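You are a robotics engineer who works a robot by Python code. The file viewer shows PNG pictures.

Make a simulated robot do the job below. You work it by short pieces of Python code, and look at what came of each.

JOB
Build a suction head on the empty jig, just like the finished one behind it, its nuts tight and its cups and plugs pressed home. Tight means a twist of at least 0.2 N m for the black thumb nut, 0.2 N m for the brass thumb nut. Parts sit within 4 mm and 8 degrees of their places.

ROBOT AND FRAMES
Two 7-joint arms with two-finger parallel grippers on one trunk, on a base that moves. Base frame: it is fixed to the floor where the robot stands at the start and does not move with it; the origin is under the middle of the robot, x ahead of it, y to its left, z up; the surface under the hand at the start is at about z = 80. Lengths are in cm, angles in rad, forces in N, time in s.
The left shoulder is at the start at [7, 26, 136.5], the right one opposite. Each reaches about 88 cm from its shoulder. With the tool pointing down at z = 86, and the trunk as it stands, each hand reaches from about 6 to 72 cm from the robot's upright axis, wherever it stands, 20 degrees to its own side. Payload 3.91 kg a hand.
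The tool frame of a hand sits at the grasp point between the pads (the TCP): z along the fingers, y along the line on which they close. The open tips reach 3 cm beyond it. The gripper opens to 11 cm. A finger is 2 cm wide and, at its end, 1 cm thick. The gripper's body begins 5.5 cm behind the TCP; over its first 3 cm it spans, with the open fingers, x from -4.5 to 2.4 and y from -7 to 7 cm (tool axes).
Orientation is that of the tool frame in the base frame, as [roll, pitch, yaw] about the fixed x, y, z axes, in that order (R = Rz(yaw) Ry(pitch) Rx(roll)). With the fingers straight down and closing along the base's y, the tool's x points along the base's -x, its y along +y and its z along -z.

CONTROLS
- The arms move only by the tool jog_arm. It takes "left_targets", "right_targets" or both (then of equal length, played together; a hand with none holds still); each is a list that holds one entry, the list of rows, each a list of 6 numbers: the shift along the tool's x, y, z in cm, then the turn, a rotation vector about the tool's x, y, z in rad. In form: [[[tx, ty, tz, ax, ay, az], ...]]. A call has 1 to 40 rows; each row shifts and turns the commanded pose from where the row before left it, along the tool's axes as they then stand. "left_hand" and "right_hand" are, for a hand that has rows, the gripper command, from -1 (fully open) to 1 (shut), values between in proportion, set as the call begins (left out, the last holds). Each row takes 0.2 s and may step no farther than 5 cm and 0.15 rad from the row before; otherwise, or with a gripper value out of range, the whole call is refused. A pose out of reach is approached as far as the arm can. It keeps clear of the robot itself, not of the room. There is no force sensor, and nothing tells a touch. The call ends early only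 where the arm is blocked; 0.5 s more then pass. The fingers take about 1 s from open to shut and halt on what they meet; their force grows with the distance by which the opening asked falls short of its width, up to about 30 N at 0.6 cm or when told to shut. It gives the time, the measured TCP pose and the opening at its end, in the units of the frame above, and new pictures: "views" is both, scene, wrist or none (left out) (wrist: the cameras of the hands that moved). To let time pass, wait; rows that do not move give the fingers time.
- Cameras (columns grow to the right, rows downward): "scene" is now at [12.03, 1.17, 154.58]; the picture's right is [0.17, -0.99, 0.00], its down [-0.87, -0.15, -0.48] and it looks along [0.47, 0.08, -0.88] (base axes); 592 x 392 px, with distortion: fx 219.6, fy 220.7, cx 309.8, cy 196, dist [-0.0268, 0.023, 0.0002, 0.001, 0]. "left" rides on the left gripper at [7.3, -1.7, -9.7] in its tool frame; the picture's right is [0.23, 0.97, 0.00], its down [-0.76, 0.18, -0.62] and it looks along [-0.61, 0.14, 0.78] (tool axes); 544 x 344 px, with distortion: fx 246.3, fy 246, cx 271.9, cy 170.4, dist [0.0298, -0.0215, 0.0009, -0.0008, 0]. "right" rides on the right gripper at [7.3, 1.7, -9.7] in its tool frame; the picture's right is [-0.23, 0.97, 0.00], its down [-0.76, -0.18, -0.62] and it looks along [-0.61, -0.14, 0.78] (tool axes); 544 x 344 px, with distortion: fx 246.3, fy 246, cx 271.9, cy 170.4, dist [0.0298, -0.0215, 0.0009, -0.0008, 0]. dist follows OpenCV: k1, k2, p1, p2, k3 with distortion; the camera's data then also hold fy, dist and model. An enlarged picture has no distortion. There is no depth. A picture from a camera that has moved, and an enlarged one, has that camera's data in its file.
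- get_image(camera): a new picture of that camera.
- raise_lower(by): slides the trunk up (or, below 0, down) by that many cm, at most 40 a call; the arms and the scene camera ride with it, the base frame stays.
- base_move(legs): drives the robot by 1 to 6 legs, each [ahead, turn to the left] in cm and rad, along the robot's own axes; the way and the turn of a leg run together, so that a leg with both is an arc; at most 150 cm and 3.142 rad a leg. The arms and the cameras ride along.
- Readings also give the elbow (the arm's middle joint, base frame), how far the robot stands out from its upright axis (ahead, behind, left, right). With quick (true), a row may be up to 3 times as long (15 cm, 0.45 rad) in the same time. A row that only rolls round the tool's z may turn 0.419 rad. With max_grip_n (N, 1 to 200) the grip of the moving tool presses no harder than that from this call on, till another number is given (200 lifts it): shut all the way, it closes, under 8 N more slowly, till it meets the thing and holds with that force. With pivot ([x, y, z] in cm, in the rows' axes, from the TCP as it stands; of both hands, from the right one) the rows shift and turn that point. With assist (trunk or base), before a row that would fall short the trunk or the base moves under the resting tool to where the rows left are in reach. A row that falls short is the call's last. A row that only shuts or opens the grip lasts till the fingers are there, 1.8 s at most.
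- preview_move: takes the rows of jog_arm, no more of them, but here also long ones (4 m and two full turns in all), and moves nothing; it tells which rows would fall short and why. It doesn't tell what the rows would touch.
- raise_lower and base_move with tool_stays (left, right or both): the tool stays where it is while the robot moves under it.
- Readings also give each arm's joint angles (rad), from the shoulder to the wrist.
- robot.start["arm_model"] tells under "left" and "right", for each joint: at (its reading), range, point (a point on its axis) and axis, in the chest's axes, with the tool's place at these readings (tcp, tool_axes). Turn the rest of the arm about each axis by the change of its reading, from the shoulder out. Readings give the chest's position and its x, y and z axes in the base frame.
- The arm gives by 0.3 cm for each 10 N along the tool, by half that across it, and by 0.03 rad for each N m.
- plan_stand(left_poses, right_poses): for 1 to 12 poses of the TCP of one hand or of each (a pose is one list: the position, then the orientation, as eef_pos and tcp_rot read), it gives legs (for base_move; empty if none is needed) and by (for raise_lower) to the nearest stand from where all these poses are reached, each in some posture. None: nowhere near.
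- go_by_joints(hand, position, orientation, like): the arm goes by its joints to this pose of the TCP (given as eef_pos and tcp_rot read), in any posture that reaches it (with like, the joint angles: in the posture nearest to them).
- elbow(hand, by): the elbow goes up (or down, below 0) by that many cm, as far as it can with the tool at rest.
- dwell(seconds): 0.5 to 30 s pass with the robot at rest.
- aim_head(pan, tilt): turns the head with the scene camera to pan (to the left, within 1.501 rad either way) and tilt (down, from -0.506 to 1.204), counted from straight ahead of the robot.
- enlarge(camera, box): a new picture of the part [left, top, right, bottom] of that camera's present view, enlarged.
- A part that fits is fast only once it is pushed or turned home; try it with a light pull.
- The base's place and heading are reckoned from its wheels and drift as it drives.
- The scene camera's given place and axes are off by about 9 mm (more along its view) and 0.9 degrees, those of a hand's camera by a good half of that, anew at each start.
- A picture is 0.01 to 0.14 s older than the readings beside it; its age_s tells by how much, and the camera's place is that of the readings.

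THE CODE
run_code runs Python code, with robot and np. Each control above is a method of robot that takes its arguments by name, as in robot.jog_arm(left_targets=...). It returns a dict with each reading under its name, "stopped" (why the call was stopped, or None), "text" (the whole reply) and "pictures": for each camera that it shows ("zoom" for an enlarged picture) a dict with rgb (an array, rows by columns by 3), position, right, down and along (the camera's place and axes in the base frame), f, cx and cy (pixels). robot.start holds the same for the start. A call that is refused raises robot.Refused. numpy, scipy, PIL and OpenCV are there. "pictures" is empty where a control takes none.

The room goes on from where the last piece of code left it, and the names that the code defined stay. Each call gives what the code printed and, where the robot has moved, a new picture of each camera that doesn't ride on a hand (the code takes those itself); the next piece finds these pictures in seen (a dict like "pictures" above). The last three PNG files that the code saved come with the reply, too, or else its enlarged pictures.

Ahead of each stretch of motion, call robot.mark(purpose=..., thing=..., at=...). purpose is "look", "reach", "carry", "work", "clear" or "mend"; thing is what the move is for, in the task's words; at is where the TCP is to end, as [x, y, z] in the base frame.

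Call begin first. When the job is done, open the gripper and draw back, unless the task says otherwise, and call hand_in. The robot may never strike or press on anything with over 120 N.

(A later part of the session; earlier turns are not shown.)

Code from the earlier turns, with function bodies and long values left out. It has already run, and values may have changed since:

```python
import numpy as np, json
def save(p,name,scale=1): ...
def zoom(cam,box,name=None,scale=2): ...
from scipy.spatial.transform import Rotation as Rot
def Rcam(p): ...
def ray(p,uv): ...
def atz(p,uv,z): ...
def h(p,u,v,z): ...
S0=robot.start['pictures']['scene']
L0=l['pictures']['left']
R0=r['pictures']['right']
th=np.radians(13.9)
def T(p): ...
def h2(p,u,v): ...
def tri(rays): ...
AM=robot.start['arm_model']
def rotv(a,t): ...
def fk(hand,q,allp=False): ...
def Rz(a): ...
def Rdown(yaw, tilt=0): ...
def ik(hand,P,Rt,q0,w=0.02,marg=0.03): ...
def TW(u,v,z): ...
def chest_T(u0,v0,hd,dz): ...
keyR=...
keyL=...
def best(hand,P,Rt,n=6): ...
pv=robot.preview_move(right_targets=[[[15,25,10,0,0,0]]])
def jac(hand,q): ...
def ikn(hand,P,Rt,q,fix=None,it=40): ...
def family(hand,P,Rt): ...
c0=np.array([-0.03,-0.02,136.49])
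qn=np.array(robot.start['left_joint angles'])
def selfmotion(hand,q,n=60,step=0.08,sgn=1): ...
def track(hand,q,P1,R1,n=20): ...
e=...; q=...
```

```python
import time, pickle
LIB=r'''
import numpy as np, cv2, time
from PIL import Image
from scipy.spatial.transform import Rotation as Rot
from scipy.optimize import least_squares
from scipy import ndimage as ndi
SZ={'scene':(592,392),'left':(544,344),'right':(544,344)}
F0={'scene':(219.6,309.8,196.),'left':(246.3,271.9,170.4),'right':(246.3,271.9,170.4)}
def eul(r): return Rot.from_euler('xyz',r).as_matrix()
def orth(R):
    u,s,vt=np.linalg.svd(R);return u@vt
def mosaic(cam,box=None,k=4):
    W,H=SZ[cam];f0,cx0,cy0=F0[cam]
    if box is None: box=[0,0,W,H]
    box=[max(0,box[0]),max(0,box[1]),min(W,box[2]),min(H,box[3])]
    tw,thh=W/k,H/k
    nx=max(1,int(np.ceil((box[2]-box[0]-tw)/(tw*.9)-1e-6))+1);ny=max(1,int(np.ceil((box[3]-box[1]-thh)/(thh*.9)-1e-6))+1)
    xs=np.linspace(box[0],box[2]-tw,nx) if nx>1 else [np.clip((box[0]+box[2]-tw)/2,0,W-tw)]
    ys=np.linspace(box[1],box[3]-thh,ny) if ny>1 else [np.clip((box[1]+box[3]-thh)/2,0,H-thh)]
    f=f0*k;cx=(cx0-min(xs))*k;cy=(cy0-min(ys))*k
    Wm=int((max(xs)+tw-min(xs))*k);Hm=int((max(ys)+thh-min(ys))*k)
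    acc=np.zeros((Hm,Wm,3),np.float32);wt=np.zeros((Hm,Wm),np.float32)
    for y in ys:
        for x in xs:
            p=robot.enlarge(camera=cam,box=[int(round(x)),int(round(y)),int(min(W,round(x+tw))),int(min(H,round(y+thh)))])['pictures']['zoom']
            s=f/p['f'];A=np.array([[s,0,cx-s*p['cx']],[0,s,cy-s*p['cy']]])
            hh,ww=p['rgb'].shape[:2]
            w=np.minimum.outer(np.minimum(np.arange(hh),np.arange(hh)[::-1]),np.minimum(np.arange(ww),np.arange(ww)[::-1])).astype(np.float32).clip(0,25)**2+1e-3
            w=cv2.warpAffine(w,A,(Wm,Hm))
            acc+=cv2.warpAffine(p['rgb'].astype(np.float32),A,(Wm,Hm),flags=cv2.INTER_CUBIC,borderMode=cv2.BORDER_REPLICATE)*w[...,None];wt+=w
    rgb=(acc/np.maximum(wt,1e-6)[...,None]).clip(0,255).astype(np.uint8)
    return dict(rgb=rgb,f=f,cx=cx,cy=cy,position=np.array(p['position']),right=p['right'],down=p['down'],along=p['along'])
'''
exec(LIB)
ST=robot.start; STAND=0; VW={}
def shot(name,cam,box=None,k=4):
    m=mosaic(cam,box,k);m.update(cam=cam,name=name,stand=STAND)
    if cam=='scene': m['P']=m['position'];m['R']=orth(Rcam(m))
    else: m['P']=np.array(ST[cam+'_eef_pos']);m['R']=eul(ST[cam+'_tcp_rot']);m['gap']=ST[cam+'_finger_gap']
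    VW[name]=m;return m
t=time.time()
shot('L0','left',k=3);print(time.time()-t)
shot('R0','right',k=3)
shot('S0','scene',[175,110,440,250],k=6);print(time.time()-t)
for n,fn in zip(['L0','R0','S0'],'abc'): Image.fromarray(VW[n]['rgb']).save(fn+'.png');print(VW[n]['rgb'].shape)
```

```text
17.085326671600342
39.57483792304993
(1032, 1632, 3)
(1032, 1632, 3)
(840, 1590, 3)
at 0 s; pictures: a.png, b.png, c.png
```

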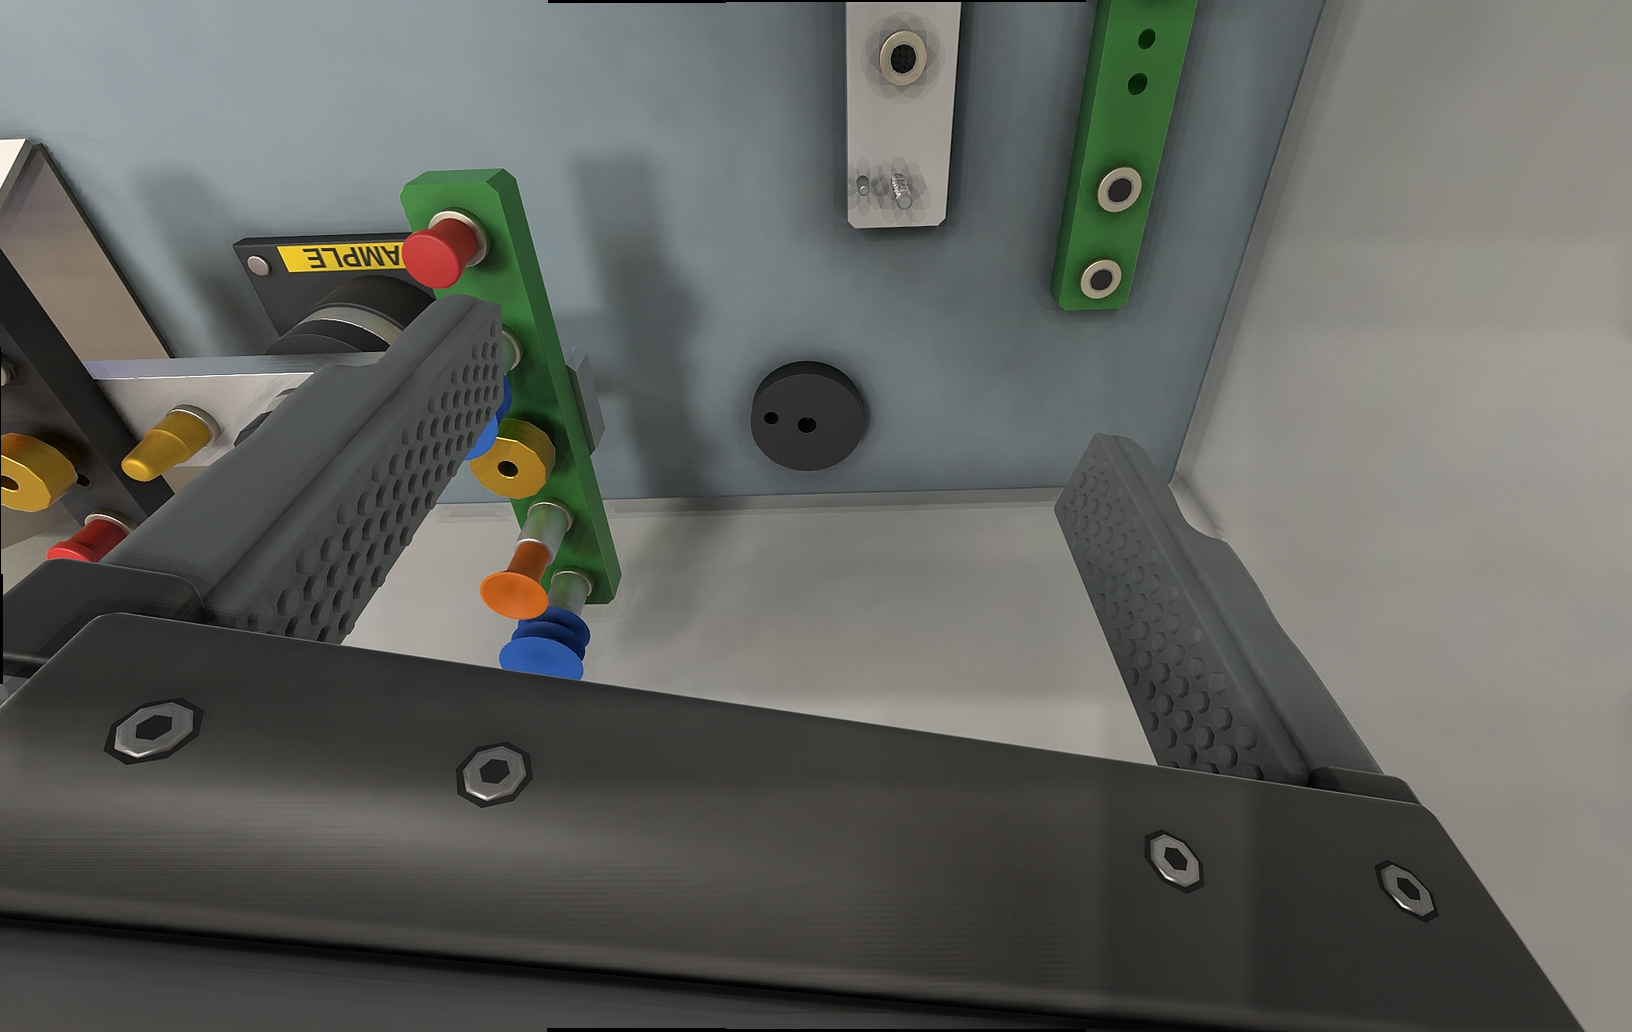

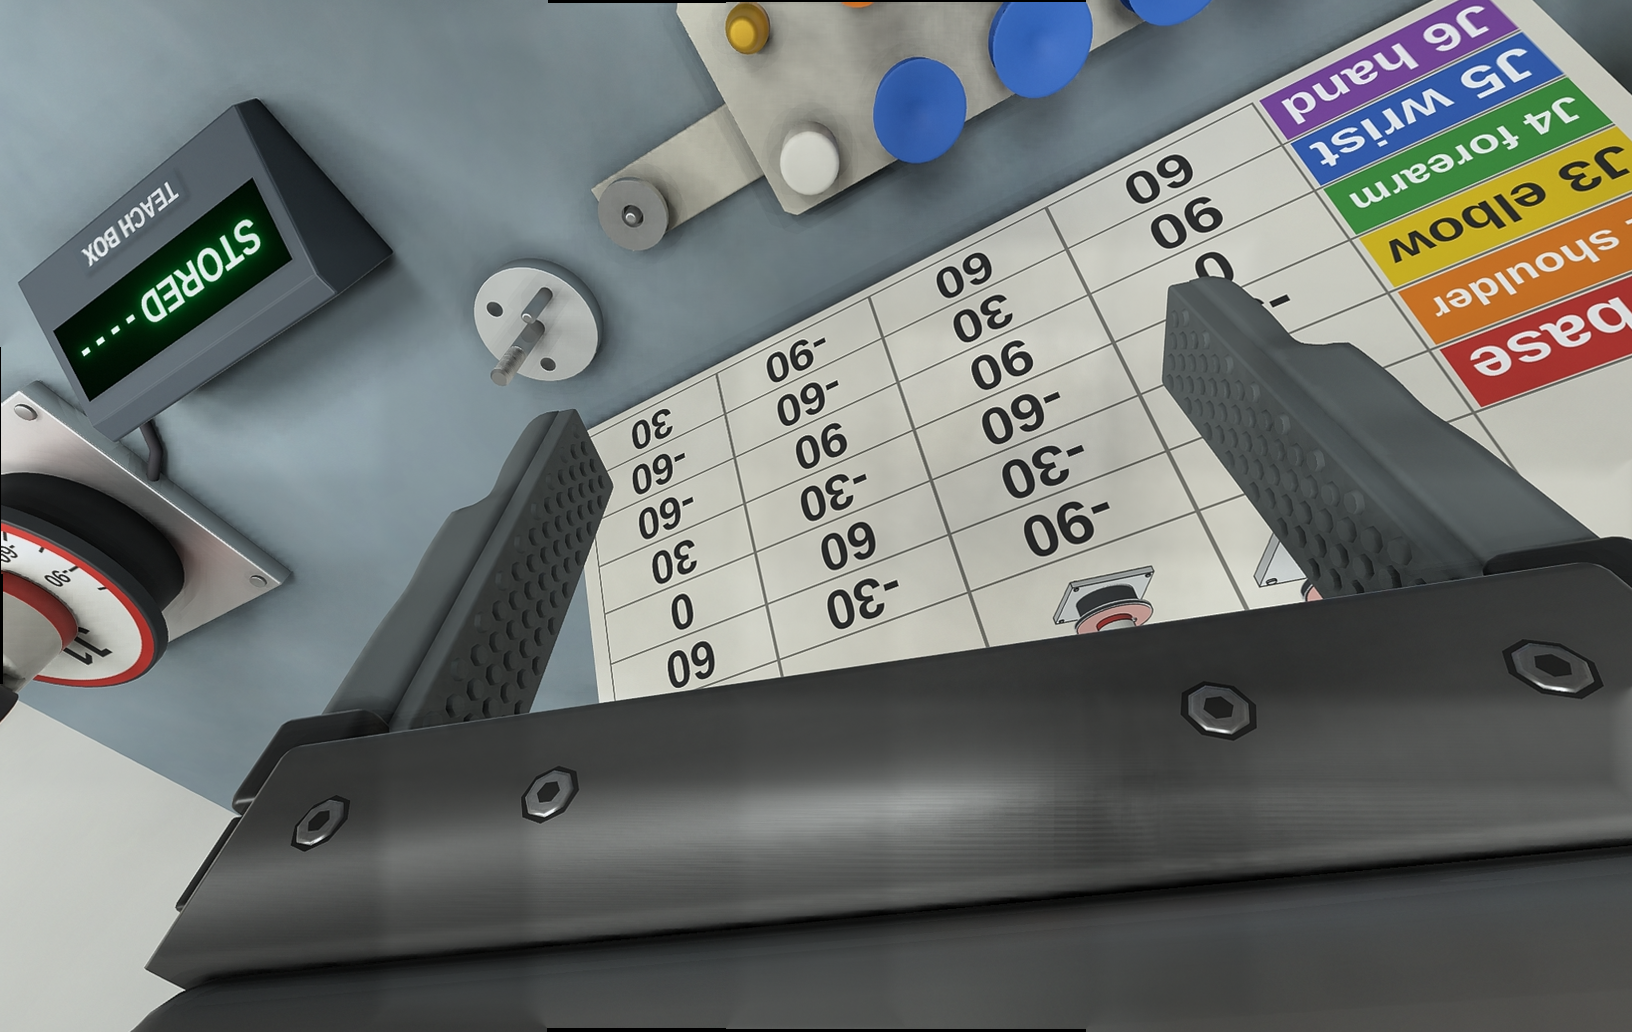

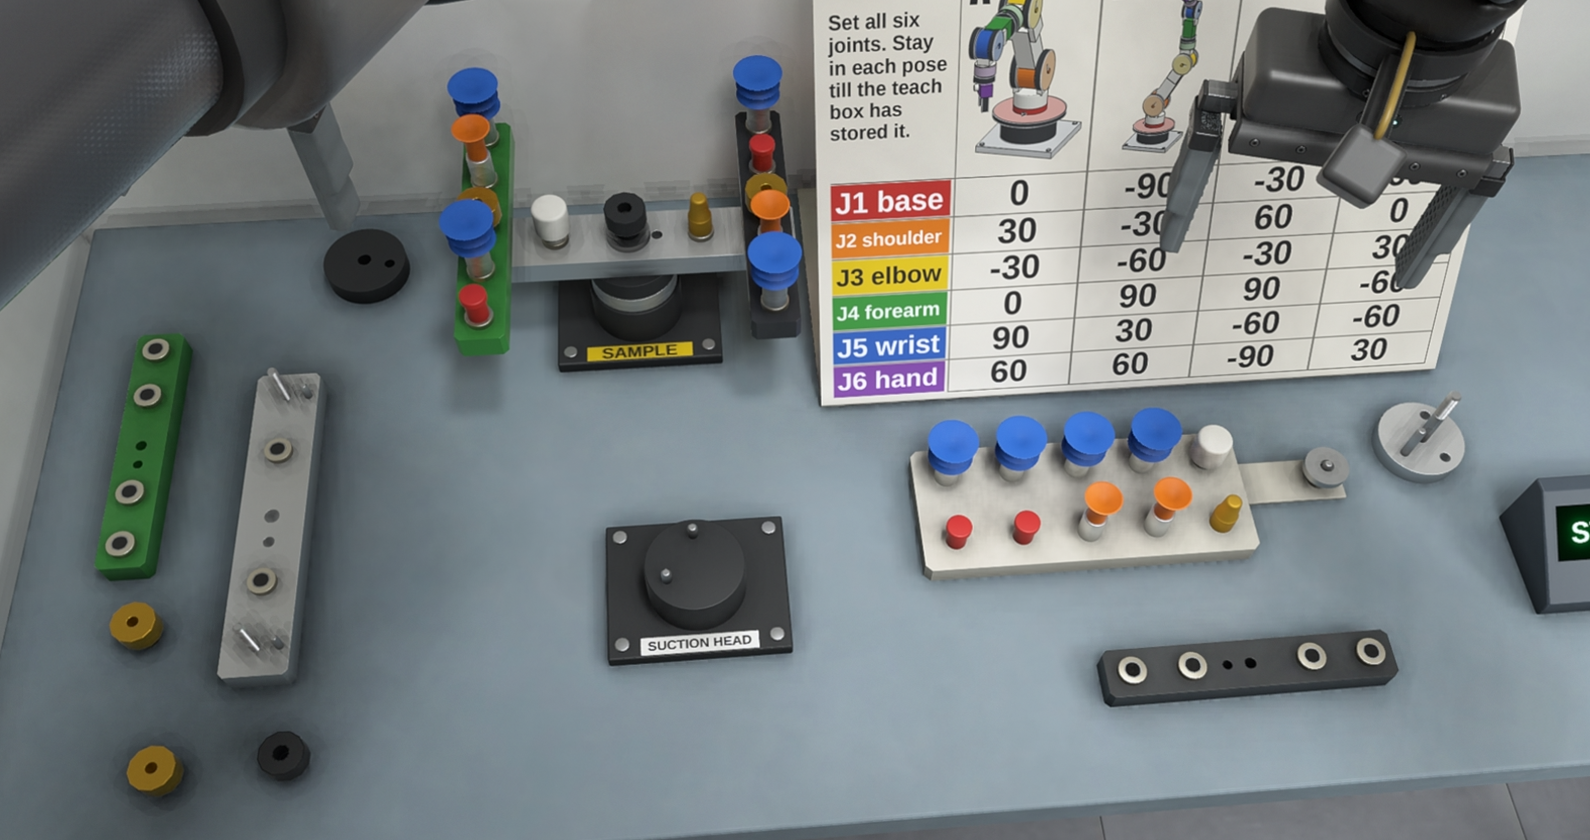

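```python
LIB2=r'''
def mk(w): return Rot.from_rotvec(w).as_matrix()
NOM={}
for c_,p_ in (('left',L0),('right',R0)):
    Rt_=eul(robot.start[c_+'_tcp_rot']);NOM[c_]=(Rt_.T@(np.array(p_['position'])-np.array(robot.start[c_+'_eef_pos'])),Rt_.T@orth(Rcam(p_)))
NOM['scene']=(np.zeros(3),np.eye(3))
PAR={}   # name -> vector
OBS={}   # (view,feature) -> (x,y,sigma)
RAD={}   # (view,feature) -> angular radius
def g(k,n=6,par=None): 
    return (PAR if par is None else par).get(k,np.zeros(n))
def mount(cam,par=None):
    m=g('m_'+cam,6,par);t,R=NOM[cam];return t+m[:3],R@mk(m[3:])
WORLD=[0]
def toolpose(v,par=None):
    P,R=v['P'],v['R'];d=g('v_'+v['name'],6,par);P=P+d[:3];R=mk(d[3:])@R
    if v['stand']!=WORLD[0]:
        s=g('s_%d'%v['stand'],3,par);Rs=mk([0,0,s[2]]);P=Rs@P+np.array([s[0],s[1],0]);R=Rs@R
    return P,R
def campose(v,par=None):
    P,R=toolpose(v,par);t,Rm=mount(v['cam'],par);return P+R@t,R@Rm
def proj(v,X,cp=None):
    o,R=cp or campose(v);c=(np.asarray(X)-o)@R
    return np.stack([v['f']*c[...,0]/c[...,2]+v['cx'],v['f']*c[...,1]/c[...,2]+v['cy']],-1)
def vray(v,uv,cp=None):
    o,R=cp or campose(v);d=R@np.array([(uv[0]-v['cx'])/v['f'],(uv[1]-v['cy'])/v['f'],1]);return o,d/np.linalg.norm(d)
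def vz(v,uv,z,cp=None):
    o,d=vray(v,uv,cp);return o+d*(z-o[2])/d[2]
DRAW=[]
def fitc(v,C,r,w=0.3,arc=None,fixr=False,pol=0,cp=None,N=90,it=3):
    # horizontal circle at C (z kept), radius r; search +-w*r (first pass); pol=+1: brighter outside
    C=np.array(C,float);cp=cp or campose(v)
    if 'sm' not in v: v['sm']=cv2.GaussianBlur(v['rgb'],(0,0),0.8)
    an=np.linspace(0,2*np.pi,N,endpoint=False) if arc is None else np.concatenate([np.radians(np.linspace(a,b,N//len(arc))) for a,b in arc])
    D=np.stack([np.cos(an),np.sin(an),0*an],1);W=w*r
    for k in range(it):
        rs=r+np.linspace(-W,W,41)
        uv=proj(v,C+D[:,None]*rs[None,:,None],cp).astype(np.float32)
        pr=cv2.remap(v['sm'],uv[...,0],uv[...,1],cv2.INTER_CUBIC).astype(float)
        pr=ndi.gaussian_filter1d(pr,1.5,axis=1,order=1,mode='nearest')
        gm=np.linalg.norm(pr,axis=2) if pol==0 else np.maximum(pol*pr.sum(2),0)
        i=gm[:,1:-1].argmax(1)+1;a=np.arange(len(an));y0,y1,y2=gm[a,i-1],gm[a,i],gm[a,i+1]
        off=np.clip(0.5*(y0-y2)/(y0-2*y1+y2-1e-9),-1,1);rr=rs[i]+off*(rs[1]-rs[0])
        E=C+D*rr[:,None];ok=(y1>0.25*np.median(y1))&(uv[:,20,0]>3)&(uv[:,20,1]>3)&(uv[:,20,0]<v['rgb'].shape[1]-3)&(uv[:,20,1]<v['rgb'].shape[0]-3)
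        px=np.linalg.norm(C-cp[0])/v['f']
        f=lambda x: np.linalg.norm(E[ok,:2]-x[:2],axis=1)-(r if fixr else x[2])
        s=least_squares(f,[C[0],C[1],r],loss='cauchy',f_scale=0.6*px)
        C[:2]=s.x[:2];r=r if fixr else s.x[2];W=max(W*0.55,3*px)
    q=np.median(np.abs(s.fun))/px
    DRAW.append((v['name'],proj(v,C+r*np.stack([np.cos(np.linspace(0,6.283,60)),np.sin(np.linspace(0,6.283,60)),np.zeros(60)],1),cp),proj(v,E[ok],cp)))
    return C,r,q
def ob(vn,ft,uv,sig=1.0):
    v=VW[vn];OBS[vn,ft]=((uv[0]-v['cx'])/v['f'],(uv[1]-v['cy'])/v['f'],sig/v['f'])
    if 'p_'+ft not in PAR and 't_'+ft not in PAR and not ft.startswith('#'): PAR['p_'+ft]=vz(v,uv,82)
def oc(vn,ft,uv=None,z=None,r=None,sig=0.5,**kw):
    v=VW[vn]
    if z is None: z=PAR['p_'+ft][2]
    if r is None: r=RR[ft]
    C=vz(v,uv,z) if uv is not None else PAR['p_'+ft]
    C,r,q=fitc(v,C,r,**kw)
    if 'p_'+ft not in PAR: PAR['p_'+ft]=C.copy()
    ob(vn,ft,proj(v,C),sig*max(1,q*2));RR.setdefault(ft,r);RAD[vn,ft]=r/np.linalg.norm(C-campose(v)[0])
    print(vn,ft,C.round(2),'r %.3f q %.2f'%(r,q));return C,r
RR={}
def sheet(fn,size=200,cols=7):
    ims=[]
    for vn,c,e in DRAW:
        im=VW[vn]['rgb'];m=c.mean(0);R=np.ptp(c,axis=0).max()*0.75+4;s=size/(2*R)
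        A=np.array([[s,0,size/2-s*m[0]],[0,s,size/2-s*m[1]]]);t=cv2.warpAffine(im,A,(size,size),flags=cv2.INTER_CUBIC)
        t=(255*(t/255.)**0.7).astype(np.uint8)
        for p in c[::2]: cv2.circle(t,tuple(int(x) for x in np.round(A@[*p,1])),1,(255,0,255),-1)
        cv2.putText(t,vn,(2,12),0,0.45,(255,255,0),1);ims.append(t)
    while len(ims)%cols: ims.append(np.zeros((size,size,3),np.uint8))
    Image.fromarray(np.vstack([np.hstack(ims[i:i+cols]) for i in range(0,len(ims),cols)])).save(fn);DRAW.clear()
EXTRA=[]
def point(ft,v,par):
    if ft.startswith('#'): return TOOLF(ft,v,par)
    return par['p_'+ft]
def TOOLF(ft,v,par):
    # '#hand:kind:sign'
    hand,kind,sg=ft[1:].split(':');sg=float(sg)
    hv=v if v['cam']==hand else VW[v['with'][hand]]
    P,R=toolpose(hv,par);s=par['g_screw'];t=par['g_tip']
    x={'so':[s[0],sg*s[1],s[3]],'si':[s[0],sg*s[2],s[3]],'tn':[t[0],sg*(hv['gap']/2+t[2]),t[1]],'tf':[-t[0],sg*(hv['gap']/2+t[2]),t[1]]}[kind]
    return P+R@np.array(x)
SIGV=np.array([.04,.04,.04,.001,.001,.001])
def ba(verbose=True,free=None):
    from scipy.sparse import lil_matrix
    vs=sorted({k[0] for k in OBS});fts={k[1] for k in OBS}
    for vn in vs:
        PAR.setdefault('v_'+vn,np.zeros(6));PAR.setdefault('m_'+VW[vn]['cam'],np.zeros(6))
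        if VW[vn]['stand']!=WORLD[0]: PAR.setdefault('s_%d'%VW[vn]['stand'],np.zeros(3))
    keys=[k for k in PAR if not(k.startswith('p_') and k[2:] not in fts)]
    if free is not None: keys=[k for k in keys if free(k)]
    ix={};n=0
    for k in keys: ix[k]=slice(n,n+len(PAR[k]));n+=len(PAR[k])
    x0=np.concatenate([PAR[k] for k in keys]);P0={k:PAR[k].copy() for k in PAR}
    items=list(OBS.items())
    def res(x,split=False):
        par=dict(PAR);par.update({k:x[ix[k]] for k in keys});cps={vn:campose(VW[vn],par) for vn in vs};out=[]
        for (vn,ft),(a,b,s) in items:
            o,R=cps[vn];c=(point(ft,VW[vn],par)-o)@R;e=np.array([c[0]/c[2]-a,c[1]/c[2]-b])/s
            if not split: e=e/(1+e@e/9)**.25
            out.append(e)
        if split: return out
        for k in keys:
            p=par[k]
            if k[0]=='v': out.append(p/SIGV)
            elif k=='m_scene': out.append(p/np.array([.5,.5,.9,.01,.01,.01]))
            elif k[0]=='m': out.append(p/np.array([.35,.35,.35,.006,.006,.006]))
            elif k[0]=='s': out.append(p/np.array([1,1,.03]))
            elif k[0]=='p': out.append([(p[2]-P0[k][2])/3])
        for e in EXTRA: out.append(np.atleast_1d(e(par)))
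        return np.concatenate(out)
    x=x0.copy()
    for it in range(12):
        r0=res(x);Jm=np.empty((len(r0),n))
        for i in range(n):
            xx=x.copy();xx[i]+=1e-6;Jm[:,i]=(res(xx)-r0)/1e-6
        H=Jm.T@Jm+1e-6*np.eye(n);dx=-np.linalg.solve(H,Jm.T@r0);st=1
        while (res(x+st*dx)**2).sum()>(r0**2).sum() and st>.01: st/=2
        x=x+st*dx
        if (r0**2).sum()-(res(x)**2).sum()<0.02: break
    sd=np.sqrt(np.diag(np.linalg.inv(H)))
    for k in keys: PAR[k]=x[ix[k]].copy();SD[k]=sd[ix[k]]
    e=res(x,True)
    print('BA cost %.1f, obs %d, par %d'%((res(x)**2).sum(),2*len(e),n))
    if verbose:
        for ((vn,ft),o),ee in zip(items,e):
            if np.linalg.norm(ee)>3: print('  big',vn,ft,(ee*o[2]*VW[vn]['f']).round(1))
        for k in keys:
            if k[0] in 'msg': print(k,PAR[k].round(4),SD[k].round(4))
SD={}
def show(fts):
    for ft in fts:
        p=PAR['p_'+ft];rr=[RAD[k]*np.linalg.norm(p-campose(VW[k[0]])[0]) for k in RAD if k[1]==ft and k in OBS]
        print(ft,p.round(2),'T',T(p).round(2),'sd',SD.get('p_'+ft,np.zeros(3)).round(2),'r',np.round(rr,3))
def crop(vn,box,fn,s=2,gam=1):
    im=VW[vn]['rgb'][box[1]:box[3],box[0]:box[2]];im=(255*(im/255.)**gam).astype(np.uint8)
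    im=cv2.resize(im,None,fx=s,fy=s,interpolation=cv2.INTER_CUBIC);Image.fromarray(im).save(fn)
'''
exec(LIB2)
np.set_printoptions(precision=4,suppress=True,linewidth=170)
print(NOM)
for ft,a,b,z,rad in [('sp_c',(364,259),(807,425),81.2,.42),('sp_d',(389,263),(770,417),81.2,.33),('g1',(155,348),(1100,279),81.8,.8),('g2',(147,394),(1119,189),81.8,.8),('g_c',(141,445),(1137,83),81.6,.33),('g_d',(138,464),(1146,39),81.6,.28),('b_pf',(277,449),(903,58),81.6,.45),('sbolt',(709,344),(259,265),81,.45),('sred',(472,297),(435,258),90,.75),('sor',(470,127),(514,596),93,1.1)]:
    oc('S0',ft,a,z,rad);oc('L0',ft,b,z,rad)
for ft,a,b,z,rad in [('f_h1',(1425,414),(547,364),81.2,.3),('f_h2',(1445,457),(495,309),81.2,.3),('wash',(1327,467),(631,215),82,1.25),('white',(1215,440),(809,162),83,1.0),('B4',(1155,427),(919,112),85,1.4),('B3',(1089,431),(1043,46),85,1.4)]:
    oc('S0',ft,a,z,rad,w=.2);oc('R0',ft,b,z,rad,w=.2)
sheet('a.png')
```

```text
{'left': (array([ 7.3489, -1.7686, -9.751 ]), array([[ 0.2279, -0.762 , -0.6062],
       [ 0.9737,  0.1783,  0.1419],
       [-0.    , -0.6226,  0.7825]])), 'right': (array([ 7.2993,  1.7001, -9.7463]), array([[-0.2274, -0.7619, -0.6065],
       [ 0.9738, -0.1774, -0.1422],
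       [ 0.0008, -0.6229,  0.7823]])), 'scene': (array([0., 0., 0.]), array([[1., 0., 0.],
       [0., 1., 0.],
       [0., 0., 1.]]))}
S0 sp_c [66.34 42.18 81.2 ] r 0.443 q 0.19
L0 sp_c [66.14 39.85 81.2 ] r 0.464 q 0.16
S0 sp_d [66.31 40.32 81.2 ] r 0.337 q 0.23
L0 sp_d [66.16 38.   81.2 ] r 0.351 q 0.15
S0 g1 [56.21 53.24 81.8 ] r 0.874 q 0.22
L0 g1 [55.66 50.59 81.8 ] r 0.862 q 0.10
S0 g2 [52.62 52.32 81.8 ] r 0.877 q 0.22
L0 g2 [52.1  49.62 81.8 ] r 0.859 q 0.07
S0 g_c [48.94 51.28 81.6 ] r 0.341 q 0.15
L0 g_c [48.53 48.57 81.6 ] r 0.356 q 0.11
S0 g_d [47.57 50.92 81.6 ] r 0.288 q 0.13
L0 g_d [47.15 48.19 81.6 ] r 0.307 q 0.11
S0 b_pf [50.19 42.49 81.6 ] r 0.462 q 0.17
L0 b_pf [49.75 39.78 81.6 ] r 0.461 q 0.10
S0 sbolt [63.35 16.74 81.  ] r 0.438 q 0.27
L0 sbolt [63.76 14.52 81.  ] r 0.425 q 0.10
S0 sred [58.3  29.85 90.  ] r 0.842 q 0.35
L0 sred [57.63 25.79 90.  ] r 0.867 q 0.31
S0 sor [68.85 32.38 93.  ] r 1.208 q 0.25
L0 sor [69.05 29.07 93.  ] r 1.281 q 0.20
S0 f_h1 [ 65.38 -31.13  81.2 ] r 0.310 q 0.16
R0 f_h1 [ 66.94 -31.3   81.2 ] r 0.348 q 0.13
S0 f_h2 [ 62.27 -32.25  81.2 ] r 0.324 q 0.17
R0 f_h2 [ 63.84 -32.43  81.2 ] r 0.349 q 0.11
S0 wash [ 59.86 -24.41  82.  ] r 1.391 q 0.22
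R0 wash [ 61.2  -24.52  82.  ] r 1.411 q 0.33
S0 white [ 60.   -17.08  83.  ] r 1.079 q 0.26
R0 white [ 60.69 -16.95  83.  ] r 1.113 q 0.15
S0 B4 [ 58.84 -12.93  85.  ] r 1.561 q 0.24
R0 B4 [ 59.5  -12.78  85.  ] r 1.591 q 0.25
S0 B3 [57.85 -8.82 85.  ] r 1.564 q 0.22
R0 B3 [58.37 -8.62 85.  ] r 1.592 q 0.14
at 0 s; pictures: a.png
```

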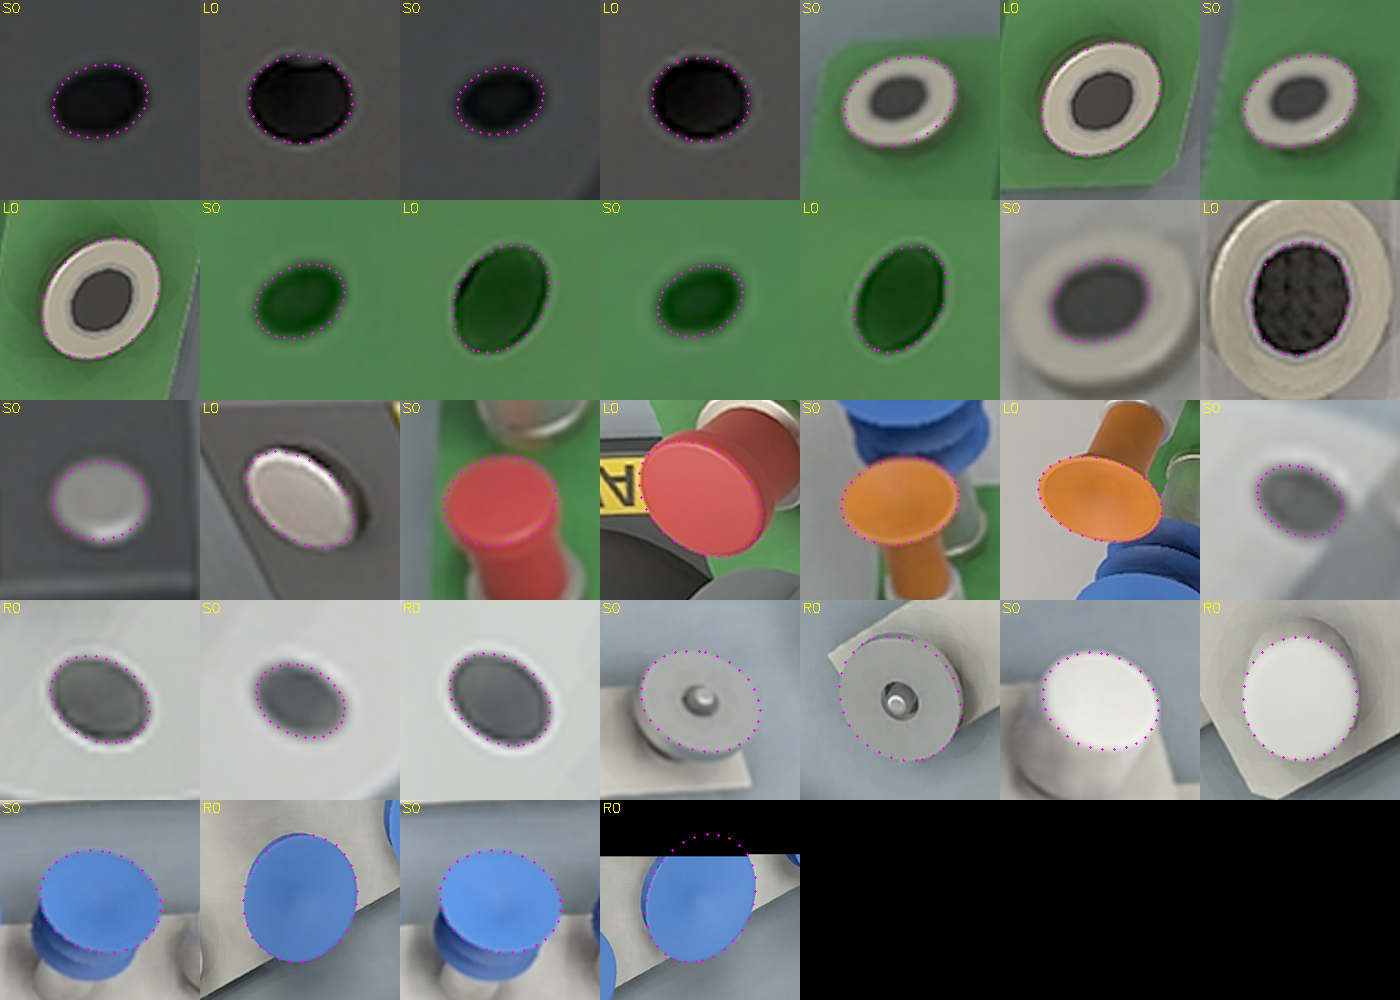

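```python
def multi(items,fn,s=4,gam=0.7,cols=4,half=(45,55)):
    ims=[]
    for vn,(x,y) in items:
        x0,y0=int(x)-half[0],int(y)-half[1]
        A=np.array([[s,0,-s*x0],[0,s,-s*y0]],float)
        t=cv2.warpAffine(VW[vn]['rgb'],A,(2*half[0]*s,2*half[1]*s),flags=cv2.INTER_CUBIC);t=(255*(t/255.)**gam).astype(np.uint8)
        stp=10 if s>=4 else 20
        for gx in range((x0//stp+1)*stp,x0+2*half[0],stp):
            cv2.line(t,((gx-x0)*s,0),((gx-x0)*s,6),(255,255,0),1)
            if gx%(2*stp)==0: cv2.putText(t,str(gx),((gx-x0)*s-14,20),0,.4,(255,255,0),1)
            for gy in range((y0//stp+1)*stp,y0+2*half[1],stp): cv2.circle(t,((gx-x0)*s,(gy-y0)*s),1,(255,0,255),-1)
        for gy in range((y0//stp+1)*stp,y0+2*half[1],stp):
            if gy%(2*stp)==0: cv2.putText(t,str(gy),(2,(gy-y0)*s+4),0,.4,(255,255,0),1)
        ims.append(t)
    while len(ims)%cols: ims.append(0*ims[0])
    Image.fromarray(np.vstack([np.hstack(ims[i:i+cols]) for i in range(0,len(ims),cols)])).save(fn)
multi([('L0',(490,340)),('L0',(1090,475)),('R0',(585,450)),('R0',(1185,330))],'a.png',half=(45,65))
multi([('L0',p) for p in [(154,727),(494,772),(1176,858),(1408,888)]]+[('R0',p) for p in [(319,821),(548,792),(1218,707),(1551,665)]]+[('S0',p) for p in [(1255,142),(1300,150),(1416,166),(1465,174)]],'b.png',half=(30,25),s=6)
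```

```text
at 0 s; pictures: a.png, b.png
```

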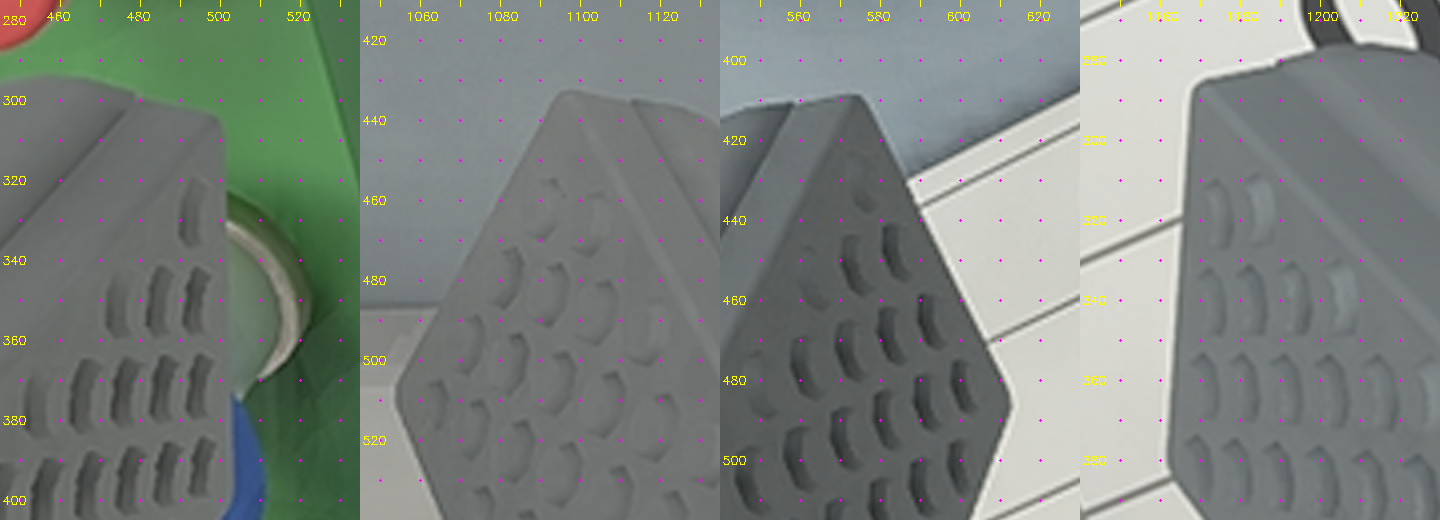

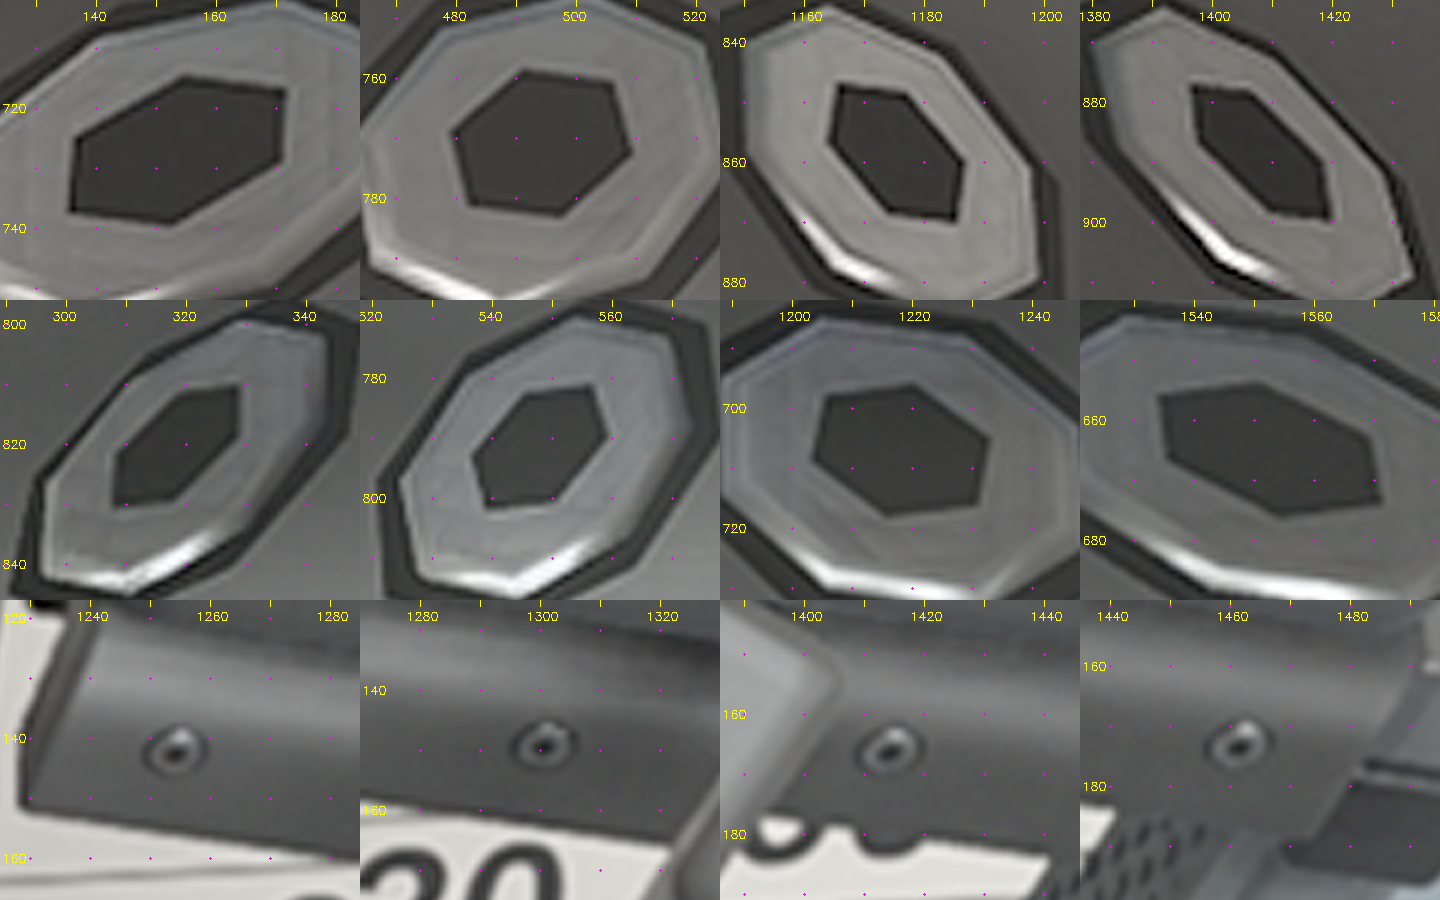

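```python
for vn,hand,pts in [('L0','left',[(153.6,727),(494.1,770.9),(1175.3,858.5),(1408,888.4)]),('R0','right',[(318.3,820.3),(548,791.5),(1218.2,707),(1552.5,664.8)]),('S0','right',[(1461.5,173.4),(1414.3,166.2),(1300.7,149.5),(1254.2,142.5)])]:
    for k,uv in zip(['so:-1','si:-1','si:1','so:1'],pts): ob(vn,'#%s:%s'%(hand,k),uv,0.6)
VW['S0']['with']={'right':'R0','left':'L0'}
ob('L0','#left:tn:-1',(501,304),1.2);ob('L0','#left:tn:1',(1095.5,432),1.2);ob('L0','#left:tf:1',(1053.3,507),1.2)
ob('R0','#right:tn:-1',(575,408),1.2);ob('R0','#right:tf:-1',(613.5,486.5),1.2);ob('R0','#right:tn:1',(1168,285.5),1.2);ob('R0','#right:tf:1',(1161.7,381),1.2)
PAR['g_screw']=np.array([2.3,4.5,2.5,-7.]);PAR['g_tip']=np.array([1.,3.,0.])
EXTRA[:]=[lambda p:(p['g_tip']-[1,3,0])/[.1,.05,.02]]
for k in list(OBS):
    if k[1] in('g1','g2','sbolt','white','wash','sred'): OBS[k]=OBS[k][:2]+(OBS[k][2]*2,)
ba();show(list(RR))
for vn,uv in [('L0',(1172,482)),('L0',(1326,2)),('S0',(95,230))]: print(T(vz(VW[vn],uv,80)))
```

```text
BA cost 34.0, obs 102, par 91
g_screw [ 2.289   4.5834  2.5154 -6.299 ] [0.0442 0.0195 0.0111 0.0655]
g_tip [0.9509 2.977  0.0185] [0.0109 0.0489 0.0185]
m_left [-0.2656  0.3259  0.6566  0.0042  0.0006 -0.0039] [0.0497 0.0131 0.0686 0.0034 0.0014 0.0009]
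m_right [-0.264  -0.9244  0.2579  0.003  -0.0034 -0.0066] [0.0505 0.0117 0.0683 0.0034 0.0013 0.0008]
m_scene [ 0.3644  0.3572  1.4147  0.0073  0.0141 -0.0211] [0.1696 0.2527 0.1247 0.0037 0.002  0.0019]
sp_c [65.81 40.05 81.22] T [25.93 20.62 81.22] sd [0.14 0.07 0.17] r [0.433 0.453]
sp_d [65.84 38.25 81.22] T [25.52 18.87 81.22] sd [0.13 0.07 0.16] r [0.33  0.343]
g1 [55.53 50.46 81.89] T [18.45 33.2  81.89] sd [0.13 0.16 0.29] r [0.849 0.839]
g2 [52.07 49.54 81.84] T [14.87 33.14 81.84] sd [0.1  0.13 0.25] r [0.852 0.838]
g_c [48.6  48.59 81.46] T [11.27 33.05 81.46] sd [0.09 0.09 0.16] r [0.332 0.35 ]
g_d [47.25 48.2  81.5 ] T [ 9.87 33.   81.5 ] sd [0.09 0.08 0.16] r [0.28  0.301]
b_pf [49.79 39.91 81.91] T [10.34 24.34 81.91] sd [0.08 0.06 0.13] r [0.448 0.446]
sbolt [63.6  15.26 81.  ] T [17.83 -2.9  81.  ] sd [0.11 0.07 0.14] r [0.431 0.416]
sred [56.59 27.23 91.99] T [13.89 10.4  91.99] sd [0.08 0.05 0.12] r [0.797 0.768]
sor [67.01 30.08 94.32] T [24.69 10.66 94.32] sd [0.1  0.05 0.11] r [1.153 1.151]
f_h1 [ 67.15 -32.43  80.86] T [  9.82 -50.05  80.86] sd [0.16 0.16 0.28] r [0.311 0.349]
f_h2 [ 64.07 -33.6   80.83] T [  6.54 -50.45  80.83] sd [0.13 0.14 0.24] r [0.325 0.351]
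wash [ 61.37 -25.63  81.69] T [  5.84 -42.07  81.69] sd [0.12 0.11 0.26] r [1.39  1.415]
white [ 60.6  -17.96  83.71] T [  6.93 -34.44  83.71] sd [0.1  0.06 0.21] r [1.06  1.077]
B4 [ 59.49 -13.91  85.43] T [  6.83 -30.23  85.43] sd [0.08 0.05 0.13] r [1.538 1.551]
B3 [58.38 -9.86 85.45] T [  6.72 -26.03  85.45] sd [0.08 0.04 0.12] r [1.538 1.549]
[30.5066 40.408  80.    ]
[ 8.9572 39.7871 80.    ]
[30.5067 40.1746 80.    ]
at 0 s; pictures: none, as the robot has not moved
```

```python
S=VW['S0']
for ft,uv in [('jb1',(620,537)),('jb2',(768,527)),('jb3',(777,633)),('jb4',(622,645))]: oc('S0',ft,uv,81.0,.43,sig=1)
jb=np.array([PAR['p_jb%d'%i] for i in (1,2,3,4)]);J=jb.mean(0)*[1,1,0]
d=jb[0]+jb[3]-jb[1]-jb[2];th=np.arctan2(-d[0],d[1]);print(J,np.degrees(th),np.linalg.norm(d)/2,np.linalg.norm(jb[0]+jb[1]-jb[2]-jb[3])/2)
U=np.array([np.cos(th),np.sin(th),0]); V=np.array([-np.sin(th),np.cos(th),0]);print('robot',T([0,0,0]))
LIB3=r'''
def yt(R):
    # yaw, tilt of a tool orientation
    y=R[:,1];yaw=np.arctan2(-y[0],y[1]);z=Rz(-yaw)@R[:,2];return yaw,np.arctan2(z[0],-z[2])
CMD={}
def sync(hand,near=None):
    R=eul(ST[hand+'_tcp_rot']);yaw,tl=yt(R)
    ref=near if near is not None else (CMD[hand]['w'][3] if hand in CMD else 0)
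    yaw+=2*np.pi*np.round((ref-yaw)/2/np.pi)
    CMD[hand]=dict(w=np.r_[ST[hand+'_eef_pos'],yaw,tl],R=R)
def cw(hand): return CMD[hand]['w'].copy()
def path(hand,wps,v=3.5,wmax=0.125,sm=1.0,n=None):
    W=np.array([cw(hand)]+[np.array(w,float) for w in wps])
    vs=np.broadcast_to(v,len(wps))
    dt=np.array([max(np.linalg.norm(d[:3])/vv,np.linalg.norm(d[3:])/wmax,1e-3) for d,vv in zip(np.diff(W,axis=0),vs)])
    t=np.r_[0,np.cumsum(dt)]
    pad=2*sm;tt=np.arange(-pad*2,t[-1]+pad*2,0.02)
    D=np.stack([np.interp(tt,t,W[:,i]) for i in range(5)],1)
    if sm>0:
        k=np.hanning(int(2*sm/0.02)+1);k/=k.sum();D=ndi.convolve1d(D,k,axis=0,mode='nearest')
    N=n or int(np.ceil(t[-1]+2*sm-0.3));ts=np.linspace(-sm,t[-1]+sm,N+1)[1:]
    Q=np.stack([np.interp(ts,tt,D[:,i]) for i in range(5)],1);Q[-1]=W[-1];return Q
def rows(hand,Q):
    P,R=cw(hand)[:3],CMD[hand]['R'];out=[]
    for w in Q:
        R1=Rdown(w[3],w[4]);out.append([float(x) for x in np.r_[R.T@(w[:3]-P),Rot.from_matrix(R.T@R1).as_rotvec()]]);P,R=w[:3],R1
    return out
def report(hands=('left','right')):
    for hd in hands:
        P=np.array(ST[hd+'_eef_pos']);R=eul(ST[hd+'_tcp_rot'])
        print(hd,'P',P,'T',T(P).round(2),'err',(P-cw(hd)[:3]).round(2),Rot.from_matrix(R@CMD[hd]['R'].T).as_rotvec().round(3),'gap',ST[hd+'_finger_gap'],'q',ST[hd+'_joint angles'],'elbowT',T(ST[hd+'_elbow']).round(0))
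    print('t',ST['time_s'],'chest',ST['chest position'],'stopped:',ST['stopped'])
def gv(gap): return float(np.clip(1-2*gap/11.0,-1,1))
def pv(**Qs):
    kw={hd+'_targets':[rows(hd,Q)] for hd,Q in Qs.items()};t=robot.preview_move(**kw)['text'];print('preview',{h:len(q) for h,q in Qs.items()},t);return t.startswith('every')
LOG=[]
def run(left=None,right=None,lg=None,rg=None,quiet=False,**kw):
    global ST
    Qs={h:np.array(q) for h,q in (('left',left),('right',right)) if q is not None}
    n=max(len(q) for q in Qs.values())
    for h in Qs: Qs[h]=np.vstack([Qs[h]]+[Qs[h][-1:]]*(n-len(Qs[h])))
    for i in range(0,n,40):
        a={h+'_targets':[rows(h,q[i:i+40])] for h,q in Qs.items()}
        if lg is not None: a['left_hand']=lg
        if rg is not None: a['right_hand']=rg
        ST=robot.jog_arm(**a,**kw);LOG.append(ST)
        for h,q in Qs.items(): w=q[i:i+40][-1];CMD[h]=dict(w=w.copy(),R=Rdown(w[3],w[4]))
        if ST['stopped']: print('STOPPED',ST['text']);break
    if not quiet: report(Qs.keys())
    return not ST['stopped']
def hold(hand,n=1): return np.array([cw(hand)]*n)
def W_(P,yaw,tilt=0): return np.r_[P,yaw,tilt]
'''
exec(LIB3)
sync('left');sync('right');print(CMD)
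sp=T(PAR['p_sp_c']);print(sp)
fl=np.array([65.2,-32.2,80.9]);print(T(fl))
QL=path('left',[W_(TW(sp[0]-5,sp[1]+.3,93),th-0.1,0.45)],v=3)
QR=path('right',[W_(TW(T(fl)[0]-2.5,T(fl)[1]+1,94),th+0.26)],v=3)
pv(left=QL,right=QR)
q,e=track('left',qn,QL[-1,:3]-c0,Rdown(*QL[-1,3:]));print(q,e)
for qq in selfmotion('left',q,63,sgn=-1)[::7]: print('   ',qq.round(2),T(c0+fk('left',qq,True)[2][3]).round(0))
```

```text
S0 jb1 [48.16 17.5  81.  ] r 0.422 q 0.18
S0 jb2 [50.58  8.62 81.  ] r 0.426 q 0.17
S0 jb3 [43.63  6.74 81.  ] r 0.411 q 0.18
S0 jb4 [41.22 15.61 81.  ] r 0.415 q 0.20
[45.8971 12.1187  0.    ] 15.207394953938202 9.198052589646341 7.199589763474516
robot [-47.4688   0.3451   0.    ]
{'left': {'w': array([ 54.04  ,  37.53  , 103.47  ,  -0.0006,   0.    ]), 'R': array([[-1.    ,  0.0006,  0.    ],
       [ 0.0006,  1.    ,  0.0006],
       [-0.    ,  0.0006, -1.    ]])}, 'right': {'w': array([ 61.06  , -16.76  , 103.48  ,   0.0006,   0.001 ]), 'R': array([[-1.    , -0.0006,  0.001 ],
       [-0.0006,  1.    ,  0.0006],
       [-0.001 ,  0.0006, -1.    ]])}}
[26.546  21.7264 81.224 ]
[  7.0015 -47.8302  80.9   ]
Traceback (most recent call last):
  File "code17", line 66, in <module>
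    pv(left=QL,right=QR)
    ~~^^^^^^^^^^^^^^^^^^
Refused: give rows for one hand, or as many for the one as for the other
at 0 s; pictures: none, as the robot has not moved
```

```python
n=max(len(QL),len(QR))
QL=path('left',[QL[-1]],v=3,n=n);QR=path('right',[QR[-1]],v=3,n=n)
pv(left=QL,right=QR);print(QL[-1],QR[-1])
q,e=track('left',qn,QL[-1,:3]-c0,Rdown(*QL[-1,3:]));print(q,e)
for qq in selfmotion('left',q,63,sgn=-1)[::7]: print('   ',qq.round(2),T(c0+fk('left',qq,True)[2][3]).round(0))
```

```text
preview {'left': 8, 'right': 8} every row is in reach
[60.9108 39.0255 93.      0.1654  0.45  ] [ 62.5252 -31.8908  94.       0.5254   0.    ]
[ 1.2943 -0.3452  1.8009  1.4494  0.9039 -0.5658 -2.3782] 6.903440279526565e-05
    [ 1.26 -0.35  1.74  1.44  0.93 -0.59 -2.35] [ -3.   5. 125.]
    [ 1.05 -0.37  1.34  1.41  1.08 -0.77 -2.12] [ -6.   5. 119.]
    [ 0.85 -0.31  0.95  1.39  1.18 -0.97 -1.88] [ -9.   7. 113.]
    [ 0.67 -0.21  0.58  1.38  1.2  -1.19 -1.58] [-11.  11. 109.]
    [ 0.54 -0.09  0.33  1.42  1.03 -1.36 -1.2 ] [-13.  16. 106.]
    [ 0.45 -0.02  0.24  1.48  0.7  -1.44 -0.79] [-15.  19. 104.]
    [ 0.4   0.03  0.25  1.52  0.3  -1.46 -0.4 ] [-17.  21. 103.]
    [ 0.38  0.07  0.29  1.53 -0.11 -1.47 -0.03] [-17.  22. 103.]
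    [ 0.39  0.12  0.32  1.5  -0.52 -1.45  0.35] [-16.  24. 103.]
at 0 s; pictures: scene
```

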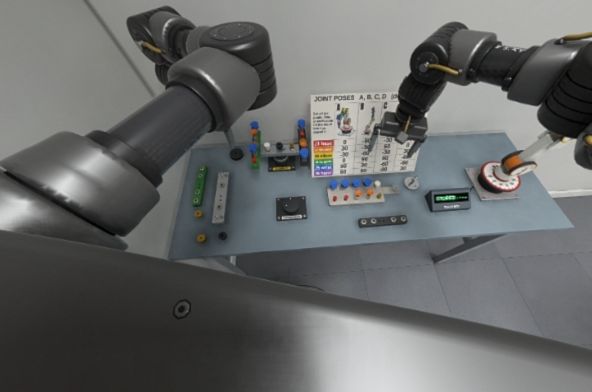

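```python
robot.mark(purpose='reach',thing='flange and spacer of the suction head',at=[float(x) for x in QR[-1,:3]])
run(left=QL,right=QR,lg=gv(7.0),rg=gv(7.6))
print(ST['text'])
```

```text
left P [60.75 39.13 93.13] T [21.42 22.17 93.13] err [-0.16  0.1   0.13] [-0.003  0.003 -0.004] gap 7.04 q [1.36, -0.319, 1.92, 1.468, 0.86, -0.522, -2.463] elbowT [ -2.   5. 128.]
right P [ 62.55 -31.75  94.01] T [  4.56 -46.7   94.01] err [0.02 0.14 0.01] [ 0.003  0.003 -0.006] gap 7.61 q [1.485, 0.405, -2.133, 1.007, -1.014, 0.237, 1.742] elbowT [-16. -48. 132.]
t 2.1 chest [-0.04, -0.01, 136.48] stopped: None
time_s: 2.1
left_eef_pos: [60.75, 39.13, 93.13]
left_tcp_rot: [-3.139, 0.447, -2.979]
left_finger_gap: 7.04
left_joint angles: [1.36, -0.319, 1.92, 1.468, 0.86, -0.522, -2.463]
left_elbow: [42.78, 16.91, 127.69]
right_eef_pos: [62.55, -31.75, 94.01]
right_tcp_rot: [3.138, -0.001, -2.622]
right_finger_gap: 7.61
right_joint angles: [1.485, 0.405, -2.133, 1.007, -1.014, 0.237, 1.742]
right_elbow: [42.56, -38.45, 131.82]
left joints allow a turn about the tool's z of: [0.873, -5.76]
right joints allow a turn about the tool's z of: [1.571, -4.887]
trunk travel left (down, up): [-87.5, 6.5]
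robot x, y, heading: [-0.27, -0.04, 0.0]
stands out: [68.0, 28.4, 44.7, 46.7]
chest position: [-0.04, -0.01, 136.48]
chest axes: [[1.0, 0.0, -0.0001], [0.0, 1.0, -0.0001], [0.0001, 0.0001, 1.0]]
head pan, tilt: [0.166, 1.075]
at 2 s; pictures: scene
```

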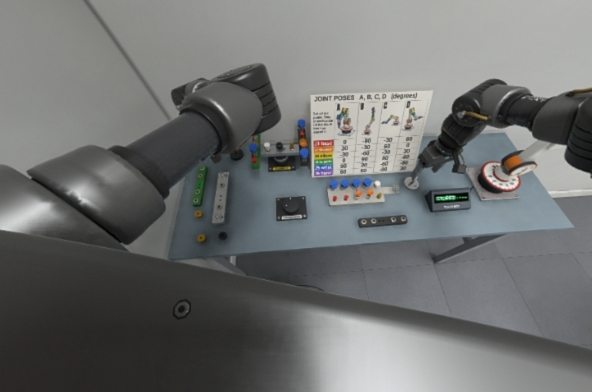

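```python
def sv(n,fn): Image.fromarray(VW[n]['rgb']).save(fn)
shot('L1','left',[0,0,544,250],k=3);shot('R1','right',[0,0,544,250],k=3);sv('L1','a.png');sv('R1','b.png')
robot.mark(purpose='reach',thing='spacer of the suction head',at=[float(x) for x in cw('left')[:3]])
ST=robot.elbow(hand='left',by=-23.5);report();print(ST['text'])
```

```text
left P [60.64 39.15 93.05] T [21.32 22.22 93.05] err [-0.27  0.12  0.05] [-0.001  0.005 -0.003] gap 7.04 q [1.056, -0.367, 1.356, 1.419, 1.089, -0.766, -2.145] elbowT [ -6.   5. 119.]
right P [ 62.56 -31.76  94.  ] T [  4.57 -46.71  94.  ] err [0.03 0.13 0.  ] [ 0.003  0.003 -0.006] gap 7.61 q [1.482, 0.403, -2.133, 1.004, -1.012, 0.237, 1.742] elbowT [-16. -48. 132.]
t 3.4 chest [-0.02, -0.03, 136.72] stopped: None
time_s: 3.4
left_eef_pos: [60.64, 39.15, 93.05]
left_tcp_rot: [-3.141, 0.445, -2.979]
left_finger_gap: 7.04
left_joint angles: [1.056, -0.367, 1.356, 1.419, 1.089, -0.766, -2.145]
left_elbow: [38.7, 15.24, 119.28]
left hand out of reach, approached as far as the arm can: row 1
right_eef_pos: [62.56, -31.76, 94.0]
right_tcp_rot: [3.138, -0.001, -2.622]
right_finger_gap: 7.61
right_joint angles: [1.482, 0.403, -2.133, 1.004, -1.012, 0.237, 1.742]
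right_elbow: [42.56, -38.45, 131.82]
trunk travel left (down, up): [-87.5, 6.5]
robot x, y, heading: [-0.27, -0.04, 0.0]
stands out: [68.0, 28.4, 44.6, 46.7]
chest position: [-0.02, -0.03, 136.72]
chest axes: [[1.0, 0.0, -0.0001], [0.0, 1.0, 0.0], [0.0001, 0.0, 1.0]]
head pan, tilt: [0.166, 1.075]
at 3 s; pictures: scene, a.png, b.png
```

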